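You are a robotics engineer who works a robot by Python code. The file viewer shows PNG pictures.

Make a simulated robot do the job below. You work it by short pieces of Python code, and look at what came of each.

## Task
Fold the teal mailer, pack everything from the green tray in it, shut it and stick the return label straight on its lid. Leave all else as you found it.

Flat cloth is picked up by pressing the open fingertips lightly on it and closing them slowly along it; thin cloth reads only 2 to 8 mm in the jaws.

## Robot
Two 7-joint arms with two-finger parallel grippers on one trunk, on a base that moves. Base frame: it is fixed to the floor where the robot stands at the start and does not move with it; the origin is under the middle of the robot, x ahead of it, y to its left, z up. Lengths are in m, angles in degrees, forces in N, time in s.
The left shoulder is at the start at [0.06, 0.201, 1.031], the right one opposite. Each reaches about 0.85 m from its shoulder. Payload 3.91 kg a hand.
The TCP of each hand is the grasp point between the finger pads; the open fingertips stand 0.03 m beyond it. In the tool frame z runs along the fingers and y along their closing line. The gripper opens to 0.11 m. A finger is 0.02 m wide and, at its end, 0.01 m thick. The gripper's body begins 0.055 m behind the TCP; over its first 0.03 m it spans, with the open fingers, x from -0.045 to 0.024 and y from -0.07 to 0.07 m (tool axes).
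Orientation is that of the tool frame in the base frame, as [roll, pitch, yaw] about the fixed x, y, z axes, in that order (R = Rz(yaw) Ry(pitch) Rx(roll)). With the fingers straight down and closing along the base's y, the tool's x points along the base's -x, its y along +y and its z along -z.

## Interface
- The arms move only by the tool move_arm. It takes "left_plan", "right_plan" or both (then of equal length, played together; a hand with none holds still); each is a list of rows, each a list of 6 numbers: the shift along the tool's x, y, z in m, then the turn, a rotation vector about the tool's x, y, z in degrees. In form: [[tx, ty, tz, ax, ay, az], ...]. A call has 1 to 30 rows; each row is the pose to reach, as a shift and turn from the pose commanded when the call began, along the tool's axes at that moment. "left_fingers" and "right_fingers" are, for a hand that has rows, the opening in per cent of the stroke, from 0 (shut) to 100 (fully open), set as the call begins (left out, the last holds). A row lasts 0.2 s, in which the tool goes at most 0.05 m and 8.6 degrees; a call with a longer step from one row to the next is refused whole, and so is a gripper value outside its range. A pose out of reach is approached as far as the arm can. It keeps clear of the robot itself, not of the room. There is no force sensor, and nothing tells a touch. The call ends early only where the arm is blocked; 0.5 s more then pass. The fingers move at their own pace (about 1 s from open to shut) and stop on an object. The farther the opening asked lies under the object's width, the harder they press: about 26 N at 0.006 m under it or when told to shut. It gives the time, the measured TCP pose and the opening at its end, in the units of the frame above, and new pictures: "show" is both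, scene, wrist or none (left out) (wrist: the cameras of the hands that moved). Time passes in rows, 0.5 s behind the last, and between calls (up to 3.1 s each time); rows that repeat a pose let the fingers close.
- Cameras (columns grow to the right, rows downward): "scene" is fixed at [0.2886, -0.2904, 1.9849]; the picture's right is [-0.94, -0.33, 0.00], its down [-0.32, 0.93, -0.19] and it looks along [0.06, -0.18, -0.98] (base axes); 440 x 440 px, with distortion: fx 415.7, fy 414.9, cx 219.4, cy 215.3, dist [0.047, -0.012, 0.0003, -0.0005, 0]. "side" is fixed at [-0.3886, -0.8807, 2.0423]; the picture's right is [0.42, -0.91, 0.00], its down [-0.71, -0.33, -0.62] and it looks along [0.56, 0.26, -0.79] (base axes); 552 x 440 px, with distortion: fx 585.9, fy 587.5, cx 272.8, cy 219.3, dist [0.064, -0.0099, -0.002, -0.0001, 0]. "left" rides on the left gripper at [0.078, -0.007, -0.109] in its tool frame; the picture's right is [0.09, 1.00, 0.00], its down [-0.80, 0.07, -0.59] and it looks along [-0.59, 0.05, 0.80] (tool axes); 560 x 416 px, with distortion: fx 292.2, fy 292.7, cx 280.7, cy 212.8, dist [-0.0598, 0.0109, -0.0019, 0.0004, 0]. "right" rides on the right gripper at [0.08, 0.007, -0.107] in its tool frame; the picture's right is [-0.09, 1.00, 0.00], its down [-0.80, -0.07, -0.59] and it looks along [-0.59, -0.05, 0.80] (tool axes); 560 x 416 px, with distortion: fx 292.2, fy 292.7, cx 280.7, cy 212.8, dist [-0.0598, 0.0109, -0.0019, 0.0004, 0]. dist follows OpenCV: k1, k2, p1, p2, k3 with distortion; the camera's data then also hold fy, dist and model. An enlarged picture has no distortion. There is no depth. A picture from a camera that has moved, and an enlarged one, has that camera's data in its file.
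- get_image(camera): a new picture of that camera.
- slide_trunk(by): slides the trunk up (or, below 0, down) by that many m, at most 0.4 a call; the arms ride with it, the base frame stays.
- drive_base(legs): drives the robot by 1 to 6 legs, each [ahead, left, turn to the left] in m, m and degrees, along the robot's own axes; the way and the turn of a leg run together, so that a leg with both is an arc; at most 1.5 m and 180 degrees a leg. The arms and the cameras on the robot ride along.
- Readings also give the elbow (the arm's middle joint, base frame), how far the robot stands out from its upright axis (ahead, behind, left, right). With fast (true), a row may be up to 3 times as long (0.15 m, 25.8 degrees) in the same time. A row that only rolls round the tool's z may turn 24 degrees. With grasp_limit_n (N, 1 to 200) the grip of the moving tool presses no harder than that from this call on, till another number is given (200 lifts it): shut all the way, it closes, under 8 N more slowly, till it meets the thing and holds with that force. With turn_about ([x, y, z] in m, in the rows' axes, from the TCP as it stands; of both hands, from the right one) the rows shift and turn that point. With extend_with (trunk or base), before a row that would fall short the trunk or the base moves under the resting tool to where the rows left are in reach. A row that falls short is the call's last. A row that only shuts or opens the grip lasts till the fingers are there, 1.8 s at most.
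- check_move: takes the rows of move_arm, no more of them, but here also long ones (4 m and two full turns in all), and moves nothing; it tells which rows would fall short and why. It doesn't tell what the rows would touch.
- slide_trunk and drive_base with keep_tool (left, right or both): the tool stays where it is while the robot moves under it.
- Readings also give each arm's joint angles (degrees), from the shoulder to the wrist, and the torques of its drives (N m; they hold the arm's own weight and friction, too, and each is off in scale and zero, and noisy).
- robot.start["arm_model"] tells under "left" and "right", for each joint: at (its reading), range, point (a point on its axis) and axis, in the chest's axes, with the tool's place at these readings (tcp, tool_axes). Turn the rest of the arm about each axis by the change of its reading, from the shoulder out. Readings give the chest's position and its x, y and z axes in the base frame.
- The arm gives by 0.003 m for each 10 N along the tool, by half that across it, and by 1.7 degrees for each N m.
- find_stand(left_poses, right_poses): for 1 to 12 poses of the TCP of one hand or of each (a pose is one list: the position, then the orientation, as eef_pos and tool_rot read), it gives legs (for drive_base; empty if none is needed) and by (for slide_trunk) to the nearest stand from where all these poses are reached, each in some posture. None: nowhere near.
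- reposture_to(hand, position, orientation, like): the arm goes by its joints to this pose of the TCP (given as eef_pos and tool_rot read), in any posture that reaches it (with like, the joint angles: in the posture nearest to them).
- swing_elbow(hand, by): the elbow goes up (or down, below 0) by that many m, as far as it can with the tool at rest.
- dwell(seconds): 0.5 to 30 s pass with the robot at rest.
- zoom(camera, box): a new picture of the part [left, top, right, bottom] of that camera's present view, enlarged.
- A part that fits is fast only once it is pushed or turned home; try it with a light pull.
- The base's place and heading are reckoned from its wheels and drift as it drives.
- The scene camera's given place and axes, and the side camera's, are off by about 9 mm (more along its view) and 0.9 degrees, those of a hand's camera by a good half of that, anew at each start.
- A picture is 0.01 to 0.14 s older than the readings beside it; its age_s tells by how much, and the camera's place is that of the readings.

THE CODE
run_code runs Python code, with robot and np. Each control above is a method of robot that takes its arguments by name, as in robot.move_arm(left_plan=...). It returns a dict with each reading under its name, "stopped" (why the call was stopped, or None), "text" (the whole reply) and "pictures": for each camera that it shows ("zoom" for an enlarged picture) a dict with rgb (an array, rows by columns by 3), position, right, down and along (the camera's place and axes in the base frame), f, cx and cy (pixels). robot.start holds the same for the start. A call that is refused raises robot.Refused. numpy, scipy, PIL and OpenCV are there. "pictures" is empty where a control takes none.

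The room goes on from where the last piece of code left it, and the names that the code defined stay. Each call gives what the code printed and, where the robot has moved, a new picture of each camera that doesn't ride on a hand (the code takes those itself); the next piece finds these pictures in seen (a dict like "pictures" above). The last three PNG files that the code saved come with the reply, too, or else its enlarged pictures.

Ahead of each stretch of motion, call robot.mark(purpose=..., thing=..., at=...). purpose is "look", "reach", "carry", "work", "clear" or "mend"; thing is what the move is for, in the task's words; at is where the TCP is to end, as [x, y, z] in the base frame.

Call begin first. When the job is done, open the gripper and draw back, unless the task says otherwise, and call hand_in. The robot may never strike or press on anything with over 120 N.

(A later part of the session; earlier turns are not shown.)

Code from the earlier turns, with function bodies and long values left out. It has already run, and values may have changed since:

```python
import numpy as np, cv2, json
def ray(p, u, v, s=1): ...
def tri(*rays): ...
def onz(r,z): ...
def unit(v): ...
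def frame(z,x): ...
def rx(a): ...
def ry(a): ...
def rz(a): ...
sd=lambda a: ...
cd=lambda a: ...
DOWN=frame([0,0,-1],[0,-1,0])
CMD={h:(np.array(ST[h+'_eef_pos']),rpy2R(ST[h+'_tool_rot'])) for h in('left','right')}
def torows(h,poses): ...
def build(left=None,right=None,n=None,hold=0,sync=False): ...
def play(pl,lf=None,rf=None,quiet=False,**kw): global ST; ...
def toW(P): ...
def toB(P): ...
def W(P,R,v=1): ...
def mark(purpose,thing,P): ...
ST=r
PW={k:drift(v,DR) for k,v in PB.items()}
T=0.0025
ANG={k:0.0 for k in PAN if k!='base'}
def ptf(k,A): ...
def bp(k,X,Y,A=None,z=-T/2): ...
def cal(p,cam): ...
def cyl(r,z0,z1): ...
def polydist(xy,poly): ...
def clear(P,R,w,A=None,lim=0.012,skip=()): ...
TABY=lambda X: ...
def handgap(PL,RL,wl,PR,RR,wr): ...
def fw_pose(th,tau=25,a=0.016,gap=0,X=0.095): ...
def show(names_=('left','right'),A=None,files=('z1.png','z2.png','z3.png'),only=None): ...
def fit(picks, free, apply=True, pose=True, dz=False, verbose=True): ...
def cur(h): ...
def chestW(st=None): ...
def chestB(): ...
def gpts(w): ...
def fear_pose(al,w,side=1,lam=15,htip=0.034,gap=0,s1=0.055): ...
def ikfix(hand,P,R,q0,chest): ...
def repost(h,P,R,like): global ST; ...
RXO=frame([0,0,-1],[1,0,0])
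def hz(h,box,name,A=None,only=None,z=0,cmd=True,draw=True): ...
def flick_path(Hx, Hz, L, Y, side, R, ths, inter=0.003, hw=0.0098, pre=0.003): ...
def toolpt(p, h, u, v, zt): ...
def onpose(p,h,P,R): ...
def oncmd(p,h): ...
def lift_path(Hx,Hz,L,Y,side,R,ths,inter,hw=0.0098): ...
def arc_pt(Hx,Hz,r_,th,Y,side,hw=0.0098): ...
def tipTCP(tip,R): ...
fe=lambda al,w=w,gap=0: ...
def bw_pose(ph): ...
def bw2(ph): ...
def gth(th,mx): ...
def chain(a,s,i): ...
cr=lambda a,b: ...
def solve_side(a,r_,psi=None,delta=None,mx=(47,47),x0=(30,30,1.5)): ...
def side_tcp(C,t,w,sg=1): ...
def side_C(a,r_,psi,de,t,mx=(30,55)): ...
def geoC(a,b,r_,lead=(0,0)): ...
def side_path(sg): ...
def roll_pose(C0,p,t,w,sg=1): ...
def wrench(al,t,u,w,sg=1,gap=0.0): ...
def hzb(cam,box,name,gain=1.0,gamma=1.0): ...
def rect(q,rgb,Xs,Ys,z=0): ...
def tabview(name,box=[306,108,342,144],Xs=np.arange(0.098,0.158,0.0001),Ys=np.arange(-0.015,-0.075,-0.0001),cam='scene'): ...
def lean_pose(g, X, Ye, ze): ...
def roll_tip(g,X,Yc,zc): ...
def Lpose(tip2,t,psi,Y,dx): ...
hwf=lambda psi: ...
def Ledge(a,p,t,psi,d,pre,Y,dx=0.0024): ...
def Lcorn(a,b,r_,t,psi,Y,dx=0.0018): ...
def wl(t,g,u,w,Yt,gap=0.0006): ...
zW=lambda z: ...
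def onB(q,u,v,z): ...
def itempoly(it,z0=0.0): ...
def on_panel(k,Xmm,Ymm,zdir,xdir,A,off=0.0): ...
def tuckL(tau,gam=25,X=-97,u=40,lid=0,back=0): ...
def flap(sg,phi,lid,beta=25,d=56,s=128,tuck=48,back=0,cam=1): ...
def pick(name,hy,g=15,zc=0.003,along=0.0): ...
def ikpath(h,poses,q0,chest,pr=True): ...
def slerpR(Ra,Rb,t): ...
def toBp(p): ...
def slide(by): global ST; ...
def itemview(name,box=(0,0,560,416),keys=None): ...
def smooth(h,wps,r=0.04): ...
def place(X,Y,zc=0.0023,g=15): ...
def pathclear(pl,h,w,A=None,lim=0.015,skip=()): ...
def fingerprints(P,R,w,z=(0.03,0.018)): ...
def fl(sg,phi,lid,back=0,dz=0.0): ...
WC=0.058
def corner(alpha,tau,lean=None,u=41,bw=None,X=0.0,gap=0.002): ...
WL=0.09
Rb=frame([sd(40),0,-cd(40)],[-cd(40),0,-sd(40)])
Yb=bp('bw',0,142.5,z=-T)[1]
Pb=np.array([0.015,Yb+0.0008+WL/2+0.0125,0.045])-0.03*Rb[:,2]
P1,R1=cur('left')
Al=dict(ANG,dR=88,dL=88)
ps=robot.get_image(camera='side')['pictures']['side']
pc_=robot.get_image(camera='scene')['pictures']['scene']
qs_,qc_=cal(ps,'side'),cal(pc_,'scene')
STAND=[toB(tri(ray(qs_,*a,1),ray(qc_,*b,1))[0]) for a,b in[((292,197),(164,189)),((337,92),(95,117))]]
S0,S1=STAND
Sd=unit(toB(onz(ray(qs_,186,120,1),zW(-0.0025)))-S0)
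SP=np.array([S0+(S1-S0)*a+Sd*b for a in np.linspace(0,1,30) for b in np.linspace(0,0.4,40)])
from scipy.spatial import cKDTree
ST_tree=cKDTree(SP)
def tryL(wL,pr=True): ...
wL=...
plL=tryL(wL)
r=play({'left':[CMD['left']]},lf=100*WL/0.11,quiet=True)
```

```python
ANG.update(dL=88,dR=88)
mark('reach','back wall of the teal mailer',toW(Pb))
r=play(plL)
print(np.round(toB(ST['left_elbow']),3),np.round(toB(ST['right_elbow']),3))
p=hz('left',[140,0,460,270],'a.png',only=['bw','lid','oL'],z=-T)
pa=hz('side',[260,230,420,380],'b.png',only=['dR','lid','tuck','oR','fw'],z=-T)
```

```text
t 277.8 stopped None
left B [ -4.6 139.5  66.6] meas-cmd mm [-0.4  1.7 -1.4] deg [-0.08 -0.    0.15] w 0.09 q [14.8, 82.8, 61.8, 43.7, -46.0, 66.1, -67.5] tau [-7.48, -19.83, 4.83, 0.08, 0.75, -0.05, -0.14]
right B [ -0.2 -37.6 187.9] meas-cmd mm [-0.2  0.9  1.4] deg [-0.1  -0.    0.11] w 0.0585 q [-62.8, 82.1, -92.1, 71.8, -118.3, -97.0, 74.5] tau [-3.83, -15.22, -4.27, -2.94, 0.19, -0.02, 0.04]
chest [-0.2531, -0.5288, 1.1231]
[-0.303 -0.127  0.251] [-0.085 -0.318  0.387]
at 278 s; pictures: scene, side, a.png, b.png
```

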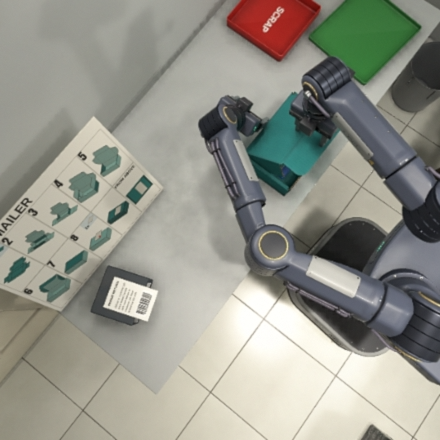

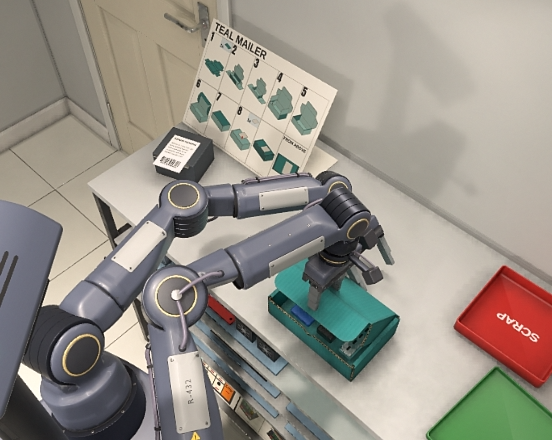

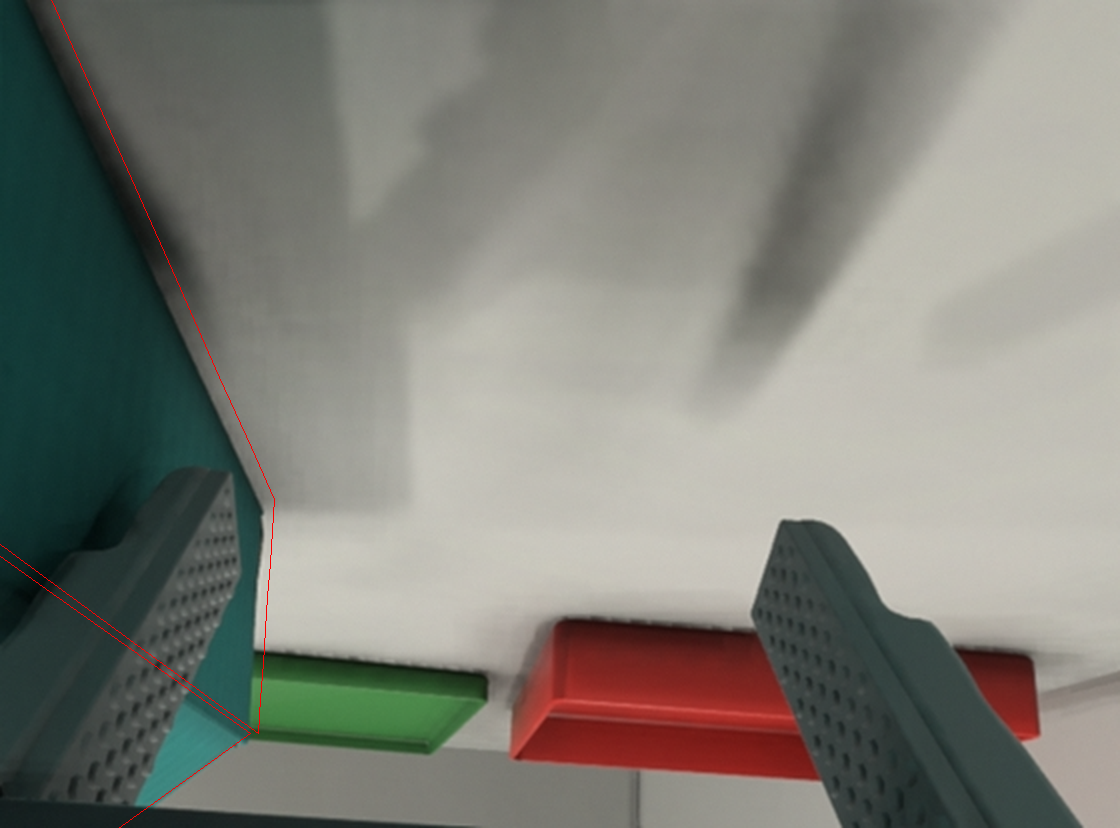

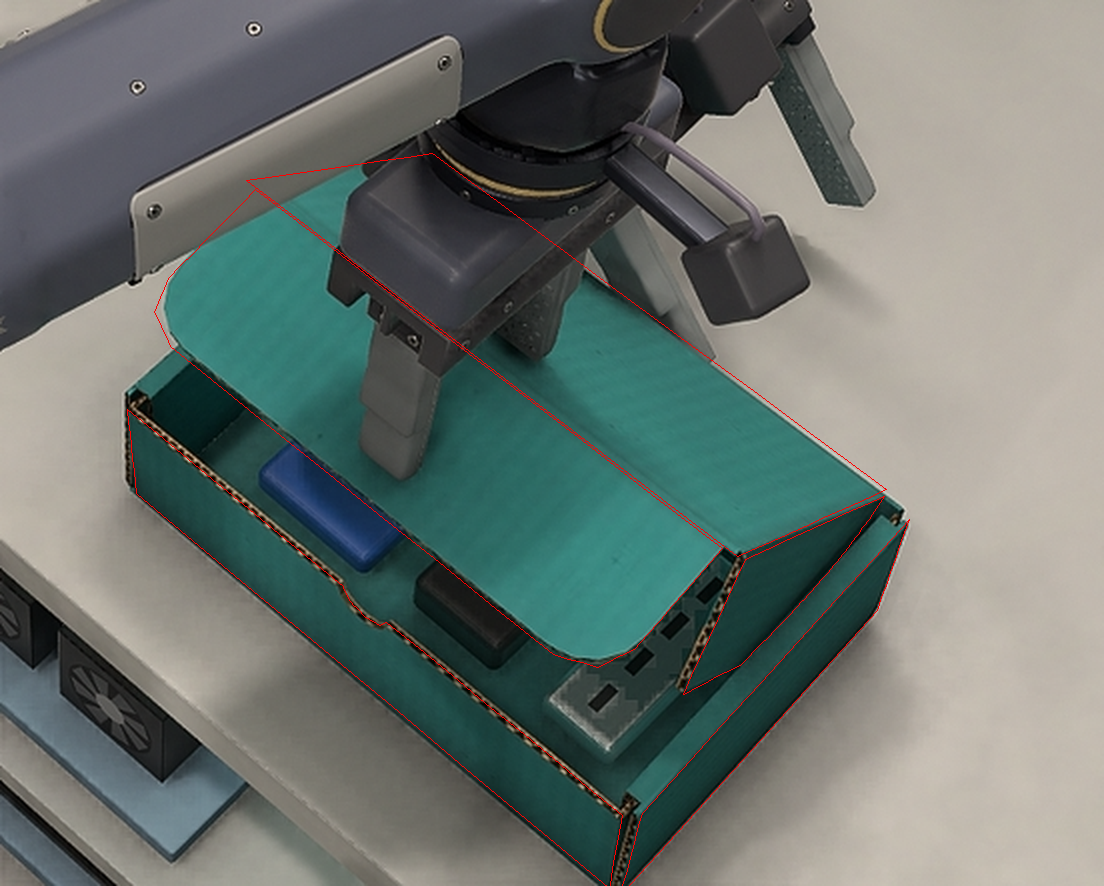

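```python
seq=[(41.9-3.9*(t-50)/56,t) for t in np.linspace(50,106,9)[1:]]
wR=[W(*corner(a,t)[:2],0.35) for a,t in seq]
Pl,Rl=cur('left')
pl=build(right=wR); n=len(pl['right']); print(n)
pl['left']=build(left=[W(Pl+[0,-0.003,0],Rl)],n=n)['left']
r=robot.check_move(right_plan=torows('right',pl['right']+[W(*corner(a,106)[:2])[:2] for a in(33,28,23,18)])); print(r['text'])
assert 'every row' in r['text']
mark('work','tuck flap of the teal mailer',pl['right'][-1][0])
r=play(pl)
A=corner(38,106)[2]
p=hz('right',[100,0,460,270],'a.png',A=A,only=['lid','tuck','fw'],z=-T)
pa=hz('side',[260,250,410,385],'b.png',A=A,only=['dR','lid','tuck','oR','fw'],z=-T)
pb=hz('scene',[230,80,350,200],'c.png',A=A,only=['oL','lid','tuck','dL','fw'],z=-T)
```

```text
9
every row is in reach
t 280.4 stopped None
left B [ -4.9 135.8  67.2] meas-cmd mm [-0.6  1.  -0.8] deg [ 0.   -0.    0.21] w 0.0895 q [15.3, 82.1, 61.7, 45.3, -46.0, 65.5, -66.6] tau [-7.39, -19.97, 5.0, -0.06, 0.77, 0.27, -0.17]
right B [ -1.2 -28.8 153.3] meas-cmd mm [-1.2  0.5  0.1] deg [-0.16 -0.    0.21] w 0.0585 q [-70.6, 86.2, -93.2, 86.4, -109.2, -78.7, 68.2] tau [-2.36, -14.65, -4.92, -2.26, 0.2, 0.82, -0.05]
chest [-0.2541, -0.5288, 1.1206]
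at 280 s; pictures: scene, side, a.png, b.png, c.png
```

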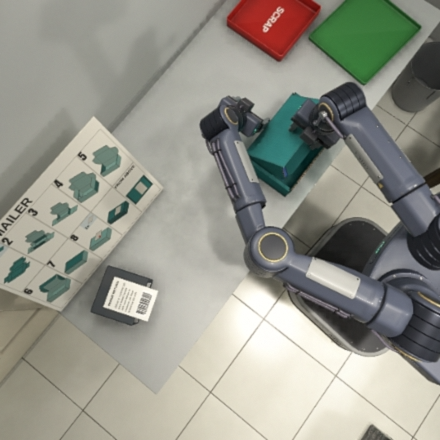

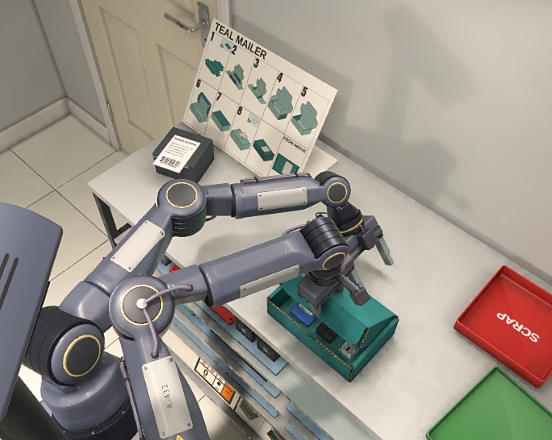

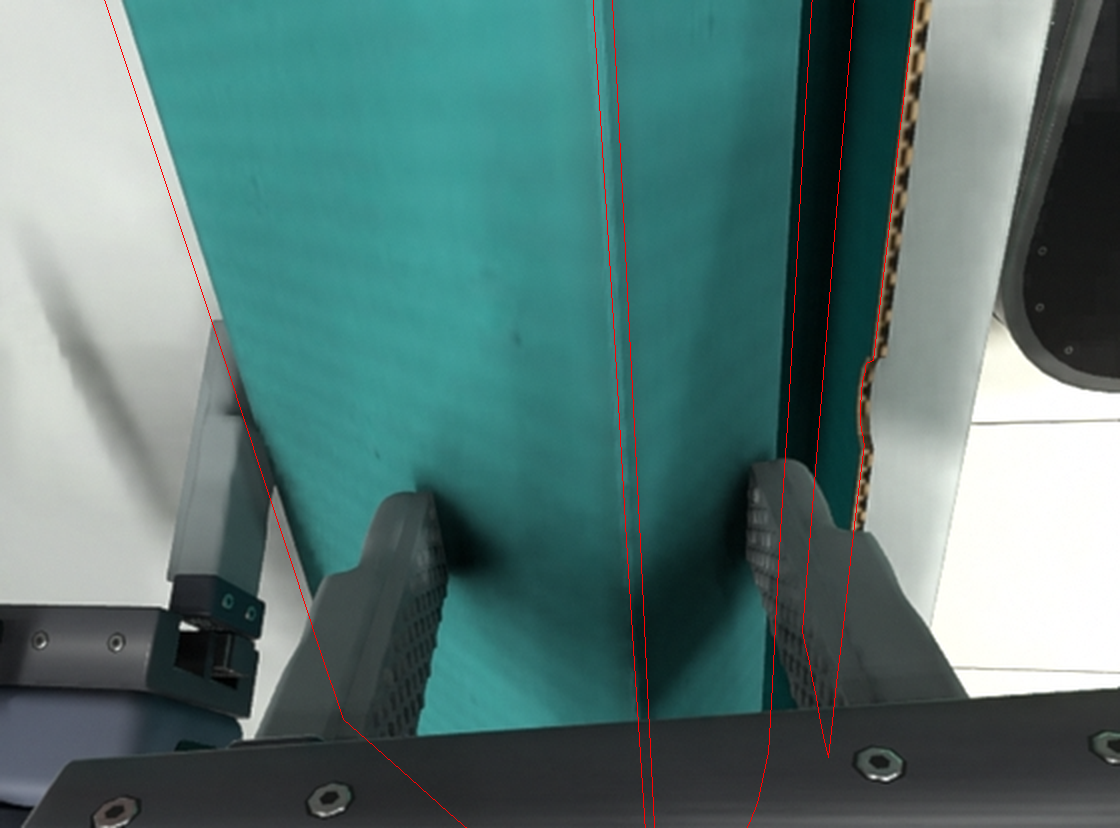

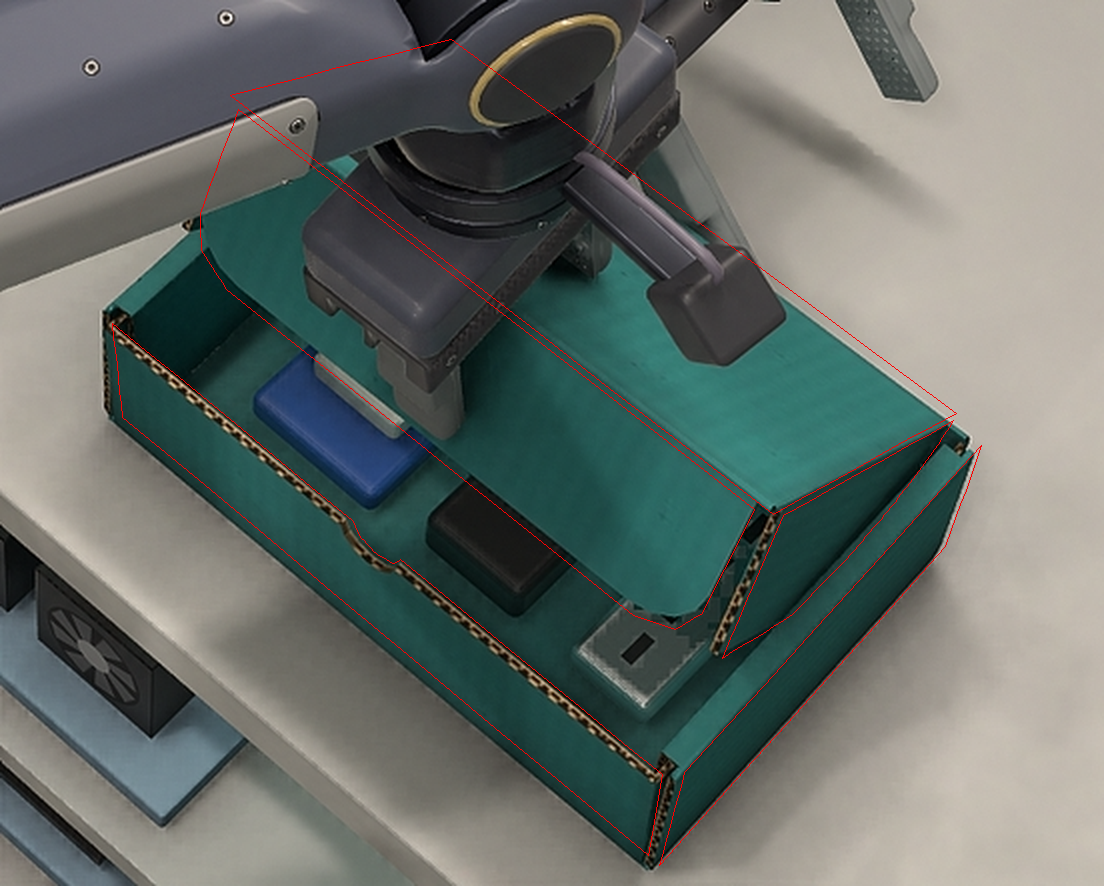

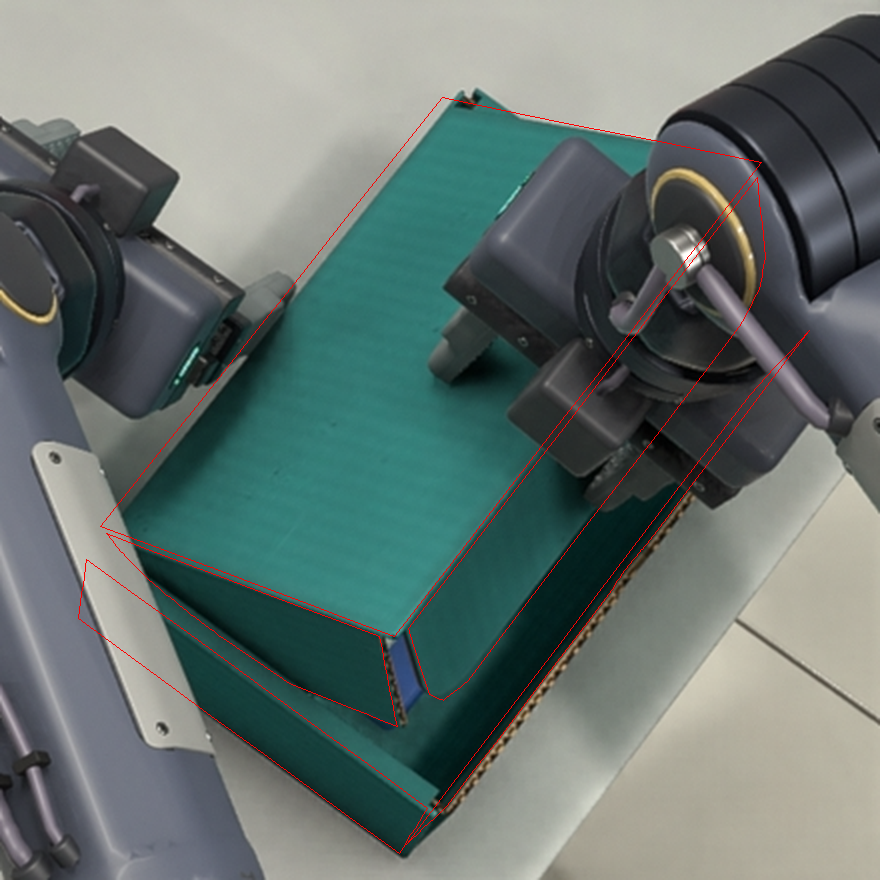

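```python
ANG.update(lid=180-ANG['bw']-38,tuck=106)
picks=[('scene',pb,402,857,'oL',-116.3,-75.5,-T),('scene',pb,407,627,'tuck',-100,287.7,-T),('scene',pb,480,90,'oR',184.5,75.5,-T/2),('scene',pb,459,93,'bw',113,142.5,-T),
('side',pa,973,452,'oR',184.5,75.5,-T),('side',pa,652,869,'oR',116.3,-75.5,-T),('side',pa,755,503,'tuck',100,287.7,-T),('side',pa,946,419,'lid',105,142.5,-T),('side',pa,105,312,'oL',-184.5,-75.5,-T),('side',pa,110,418,'oL',-116.3,-75.5,-T),('side',pa,675,778,'oR',184.5,-75.5,-T)]
s=fit(picks,['bw','lid'],apply=True)
al=180-ANG['bw']-ANG['lid']; print('alpha',al)
P0,R0=cur('right'); K=P0+R0@np.array([0,WC/2,0.03]); H=bp('lid',0,287.7); d=K-H; u=np.hypot(d[1],d[2]); print('F2 u',u,'tau',al+np.degrees(np.arctan2(-d[2],-d[1]))+np.degrees(T/2/u))
for a in(33,28,23,18):
    P,R,A,g=corner(a,104,u=40,gap=0.001); print(a,round(g,1),np.round(P*1000),{k:float(v) for k,v in clear(P,R,WC,A,lim=0.012).items()},'tip',np.round(1000*bp('tuck',0,349,A,z=-T)),'fw top',np.round(1000*bp('fw',50,-142.2,A,z=0)))
```

```text
shift mm [-0.5 -3.4 -0. ] yaw -0.12 {'bw': np.float64(86.8), 'lid': np.float64(53.1)} res mm [1.5 0.6 1.9 1.7 0.4 0.9 0.4 0.8 1.  2.2 0.4]
alpha 40.059638694647376
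F2 u 0.04468503914507253 tau 110.27811419494986
33 12.5 [  0. -36. 144.] {('fp', 'tuck'): 0.0, ('fm', 'lid'): 1.0} tip [  0. -65.  88.] fw top [ 50. -78.  67.]
28 17.5 [  0. -42. 134.] {('fp', 'tuck'): 0.0, ('fm', 'lid'): 1.0} tip [  0. -66.  76.] fw top [ 50. -78.  67.]
23 22.5 [  0. -48. 123.] {('fp', 'tuck'): 0.0, ('fm', 'lid'): 1.0} tip [  0. -66.  63.] fw top [ 50. -78.  67.]
18 27.5 [  0. -52. 112.] {('fp', 'fw'): 4.8, ('fp', 'tuck'): 0.0, ('fm', 'lid'): 1.0} tip [  0. -66.  51.] fw top [ 50. -78.  67.]
at 280 s; pictures: none, as the robot has not moved
```

```python
seq=[(a,108.5-3.0*(39-a)/19.5) for a in np.linspace(39,19.5,6)[1:]]
cs=[corner(a,t,u=44.5,gap=0.0005) for a,t in seq]
for (a,t),(P,R,A,g) in zip(seq,cs): print(round(a,1),round(t,1),round(g,1),np.round(P*1000),{k:float(v) for k,v in clear(P,R,WC,A,lim=0.012).items()},'tip',np.round(1000*bp('tuck',0,349,A,z=-T)))
pl=build(right=[W(c[0],c[1],0.4) for c in cs]); print(len(pl['right']))
r=robot.check_move(right_plan=torows('right',pl['right'])); print(r['text'])
assert 'every row' in r['text']
mark('work','lid of the teal mailer',pl['right'][-1][0])
r=play(pl)
A=cs[-1][2]
p=hz('right',[100,0,460,270],'a.png',A=A,only=['lid','tuck','fw'],z=-T)
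pa=hz('side',[260,250,410,385],'b.png',A=A,only=['dR','lid','tuck','oR','fw'],z=-T)
pb=hz('scene',[230,80,350,200],'c.png',A=A,only=['oL','lid','tuck','dL','fw'],z=-T)
```

```text
35.1 107.9 15.0 [  0. -35. 145.] {('fp', 'tuck'): 0.0, ('fm', 'lid'): 0.5} tip [  0. -60.  92.]
31.2 107.3 19.1 [  0. -40. 137.] {('fp', 'tuck'): 0.0, ('fm', 'lid'): 0.5} tip [  0. -62.  83.]
27.3 106.7 23.2 [  0. -46. 129.] {('fp', 'tuck'): 0.0, ('fm', 'lid'): 0.5} tip [  0. -63.  73.]
23.4 106.1 27.3 [  0. -50. 120.] {('fp', 'fw'): 11.7, ('fp', 'tuck'): 0.0, ('fm', 'lid'): 0.5} tip [  0. -64.  64.]
19.5 105.5 31.3 [  0. -54. 112.] {('fp', 'fw'): 5.0, ('fp', 'tuck'): 0.0, ('fm', 'lid'): 0.5} tip [  0. -64.  54.]
9
every row is in reach
t 282.6 stopped None
left B [ -4.4 137.4  66.7] meas-cmd mm [-0.4 -0.8 -1.3] deg [-0.08 -0.    0.25] w 0.0903 q [15.4, 82.3, 61.7, 45.4, -46.0, 65.4, -66.6] tau [-6.81, -20.42, 5.02, -1.04, 0.51, -0.28, -0.2]
right B [ -1.7 -53.1 112.2] meas-cmd mm [-1.7  0.9  0.5] deg [ 0.37 -0.1   0.04] w 0.058 q [-84.6, 90.7, -86.0, 110.4, -87.7, -50.9, 53.5] tau [-1.79, -12.47, -4.84, -1.25, 0.06, 0.26, -0.03]
chest [-0.254, -0.5296, 1.1215]
at 283 s; pictures: scene, side, a.png, b.png, c.png
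```

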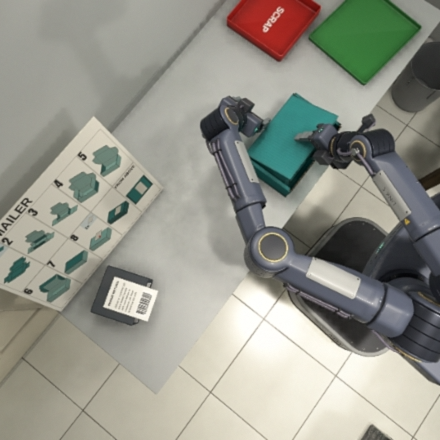

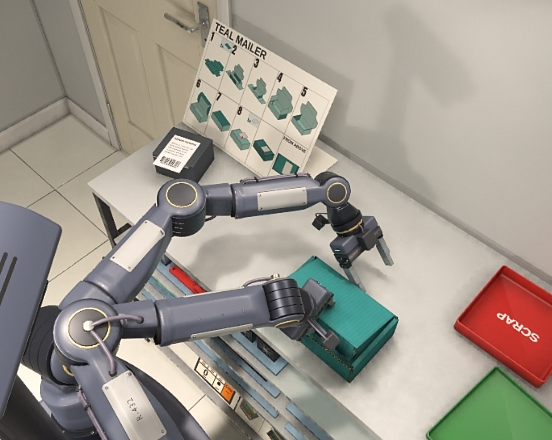

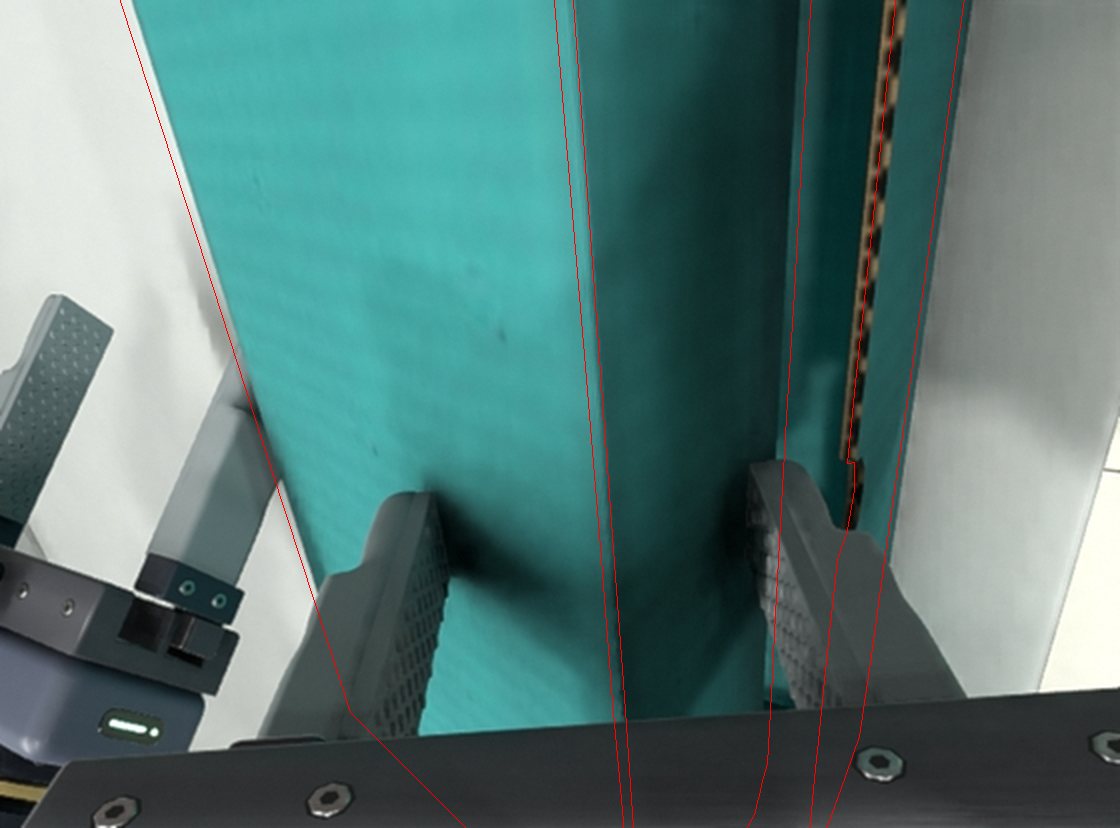

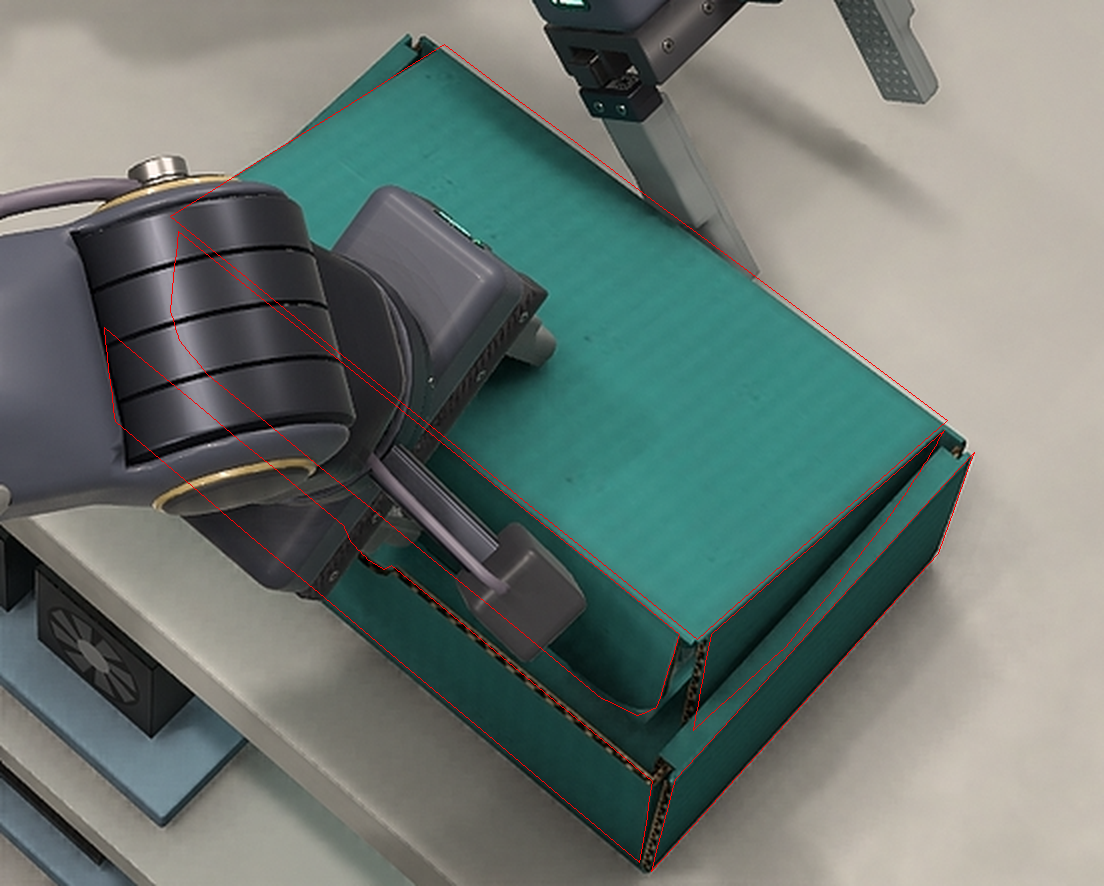

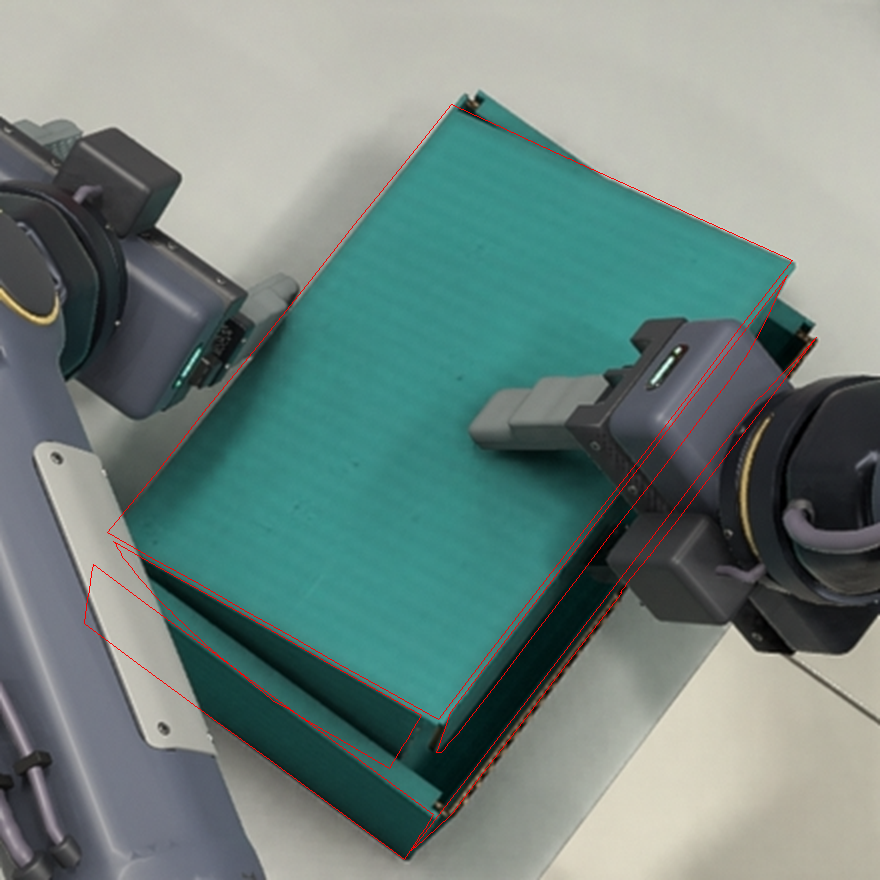

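```python
P0,R0=cur('right'); A0=cs[-1][2]; Rl,tl=ptf('lid',A0); F1=(P0+R0@np.array([0,-WC/2,0.03])-tl)@Rl; print('F1 on lid',np.round(F1*1000,1))
def press(a,g,tau=95):
    A=dict(ANG,lid=180-ANG['bw']-a,tuck=tau); K=bp('lid',0,F1[1]*1000,A,z=-T); R=rx(g)@RXO
    return K-R@np.array([0,-WC/2,0.03]),R,A
seq=[(17.8,26),(15.5,20),(12.5,14),(9,8.5),(5,3),(1,-2),(-3,-6)]
for a,g in seq:
    P,R,A=press(a,g); print(a,g,np.round(P*1000),'F2',np.round(1000*(P+R@np.array([0,WC/2,0.03]))),{k:float(v) for k,v in clear(P,R,WC,A,lim=0.012,skip=('tuck',)).items()},handgap(*cur('left'),WL,P,R,WC))
pl=build(right=[W(*press(a,g)[:2],0.45) for a,g in seq]); print(len(pl['right']))
r=robot.check_move(right_plan=torows('right',pl['right'])); print(r['text'])
assert 'every row' in r['text']
mark('work','lid of the teal mailer',pl['right'][-1][0])
r=play(pl)
A=dict(ANG,lid=180-ANG['bw']+1,tuck=85)
p=hz('right',[60,0,500,300],'a.png',A=A,only=['lid','fw'],z=-T)
pa=hz('side',[260,250,410,385],'b.png',draw=False)
pb=hz('scene',[230,80,350,200],'c.png',draw=False)
```

```text
F1 on lid [ -0.  240.4  -3. ]
17.8 26 [  0. -54. 112.] F2 [  0. -67.  73.] {('fp', 'fw'): 2.6, ('fm', 'lid'): 0.0} 77.9
15.5 20 [  0. -53. 112.] F2 [  0. -70.  74.] {('fp', 'fw'): 4.5, ('fm', 'lid'): 0.0} 79.3
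12.5 14 [  0. -53. 111.] F2 [  0. -73.  75.] {('fp', 'fw'): 7.0, ('fm', 'lid'): 0.0} 75.6
9 8.5 [  0. -52. 109.] F2 [  0. -76.  75.] {('fp', 'fw'): 7.7, ('fm', 'lid'): 0.0} 65.6
5 3 [  0. -50. 105.] F2 [  0. -77.  74.] {('fp', 'fw'): 7.0, ('fp', 'lid'): 10.8, ('fm', 'lid'): 0.0} 55.5
1 -2 [  0. -48. 101.] F2 [  0. -78.  72.] {('fp', 'fw'): 5.3, ('fp', 'lid'): 10.7, ('fm', 'lid'): 0.0} 46.6
-3 -6 [  0. -45.  96.] F2 [  0. -77.  69.] {('fp', 'fw'): 2.5, ('fm', 'lid'): 0.0} 39.2
13
every row is in reach
t 285.5 stopped None
left B [ -4.3 137.1  67.1] meas-cmd mm [-0.3 -1.  -0.9] deg [ 0.   -0.    0.21] w 0.0903 q [15.4, 82.2, 61.7, 45.6, -46.0, 65.3, -66.6] tau [-6.99, -20.22, 5.03, -1.3, 0.52, -0.26, -0.26]
right B [  0.1 -42.9 100.5] meas-cmd mm [0.1 2.6 4.7] deg [0.4  0.2  0.13] w 0.0579 q [-63.7, 86.5, -83.5, 80.1, -115.8, -84.4, 71.9] tau [-2.95, -12.08, -2.27, -0.96, -0.15, -0.24, 0.04]
chest [-0.2541, -0.5298, 1.1217]
at 286 s; pictures: scene, side, a.png, b.png, c.png
```

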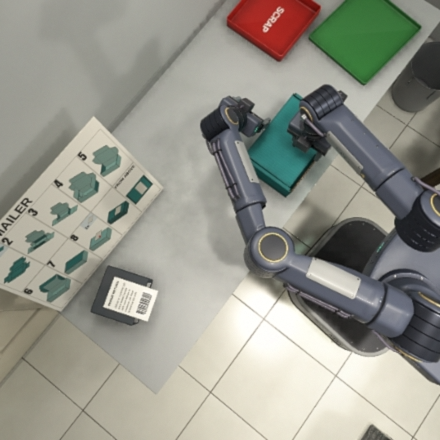

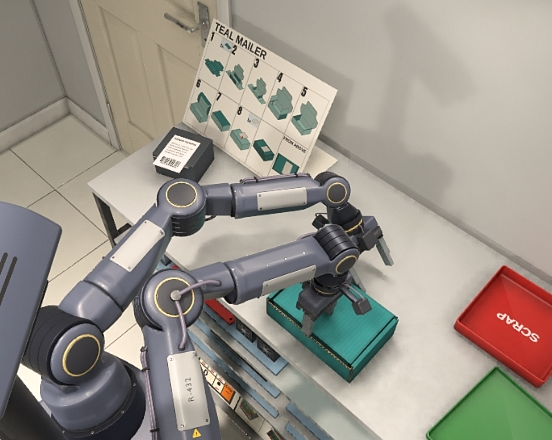

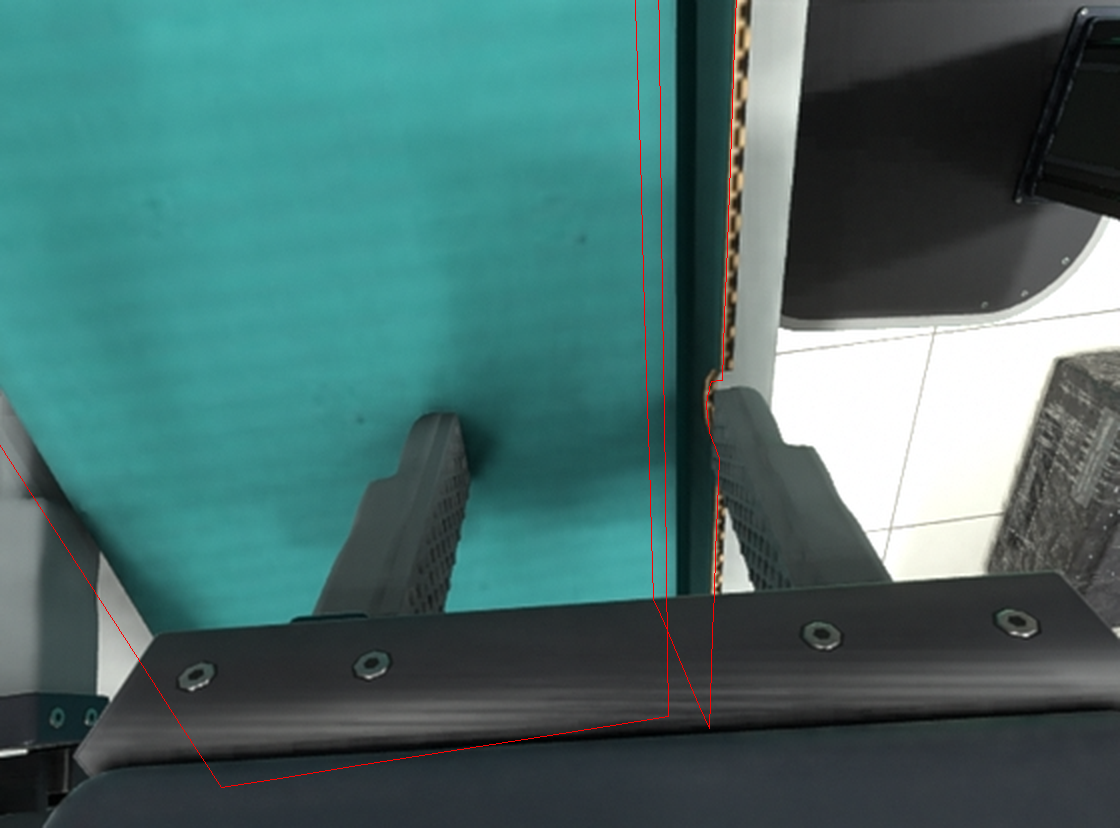

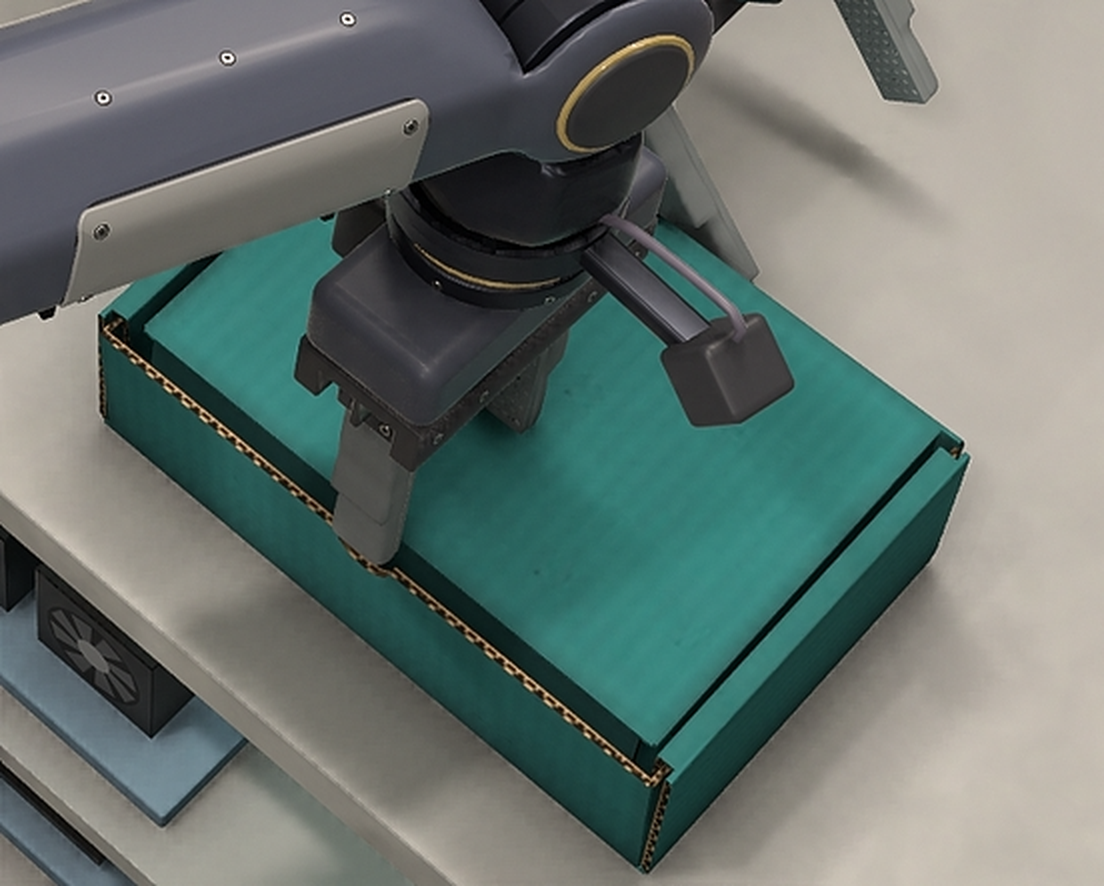

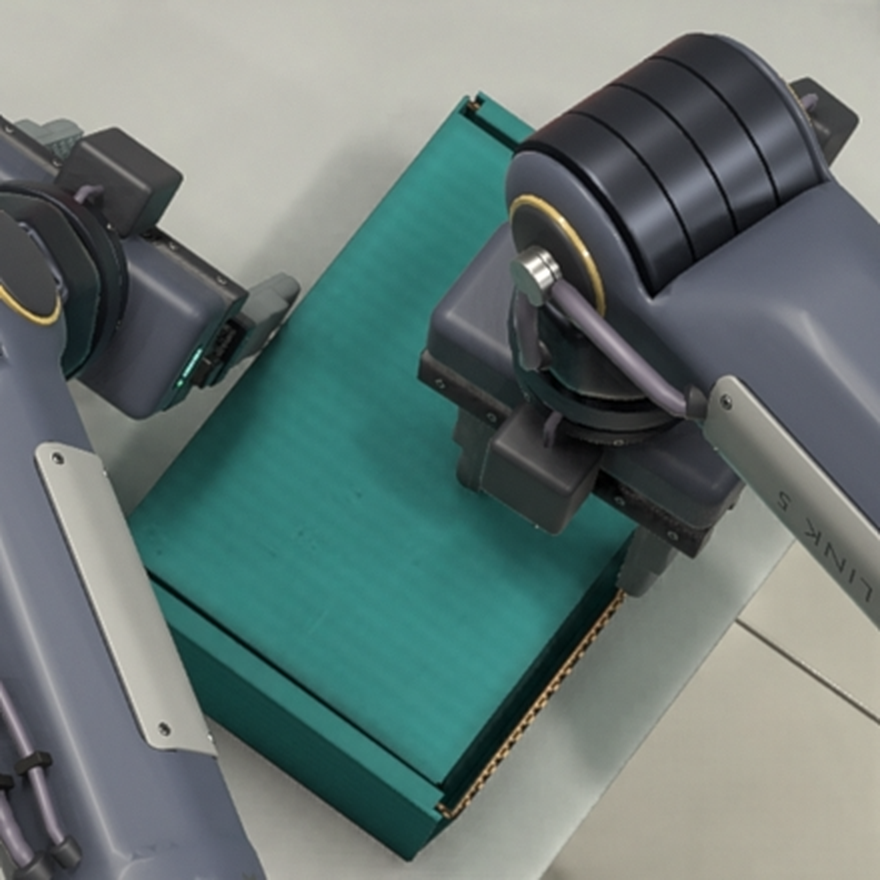

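```python
ANG.update(lid=180-ANG['bw'],tuck=85)
pa=hz('side',[140,120,228,190],'a.png',draw=False)
pb=hz('scene',[85,255,165,335],'b.png',draw=False)
pc=hz('scene',[100,155,170,225],'c.png',draw=False)
print({k:np.round(toB(v),4) for k,v in PW.items() if k.startswith('lab')})
```

```text
{'lab_tl': array([-0.633 ,  0.1118,  0.0715]), 'lab_tr': array([-0.5615,  0.1376,  0.0715]), 'lab_br': array([-0.5221,  0.0299,  0.0715]), 'lab_bl': array([-0.594 ,  0.0039,  0.0715])}
at 286 s; pictures: a.png, b.png, c.png
```

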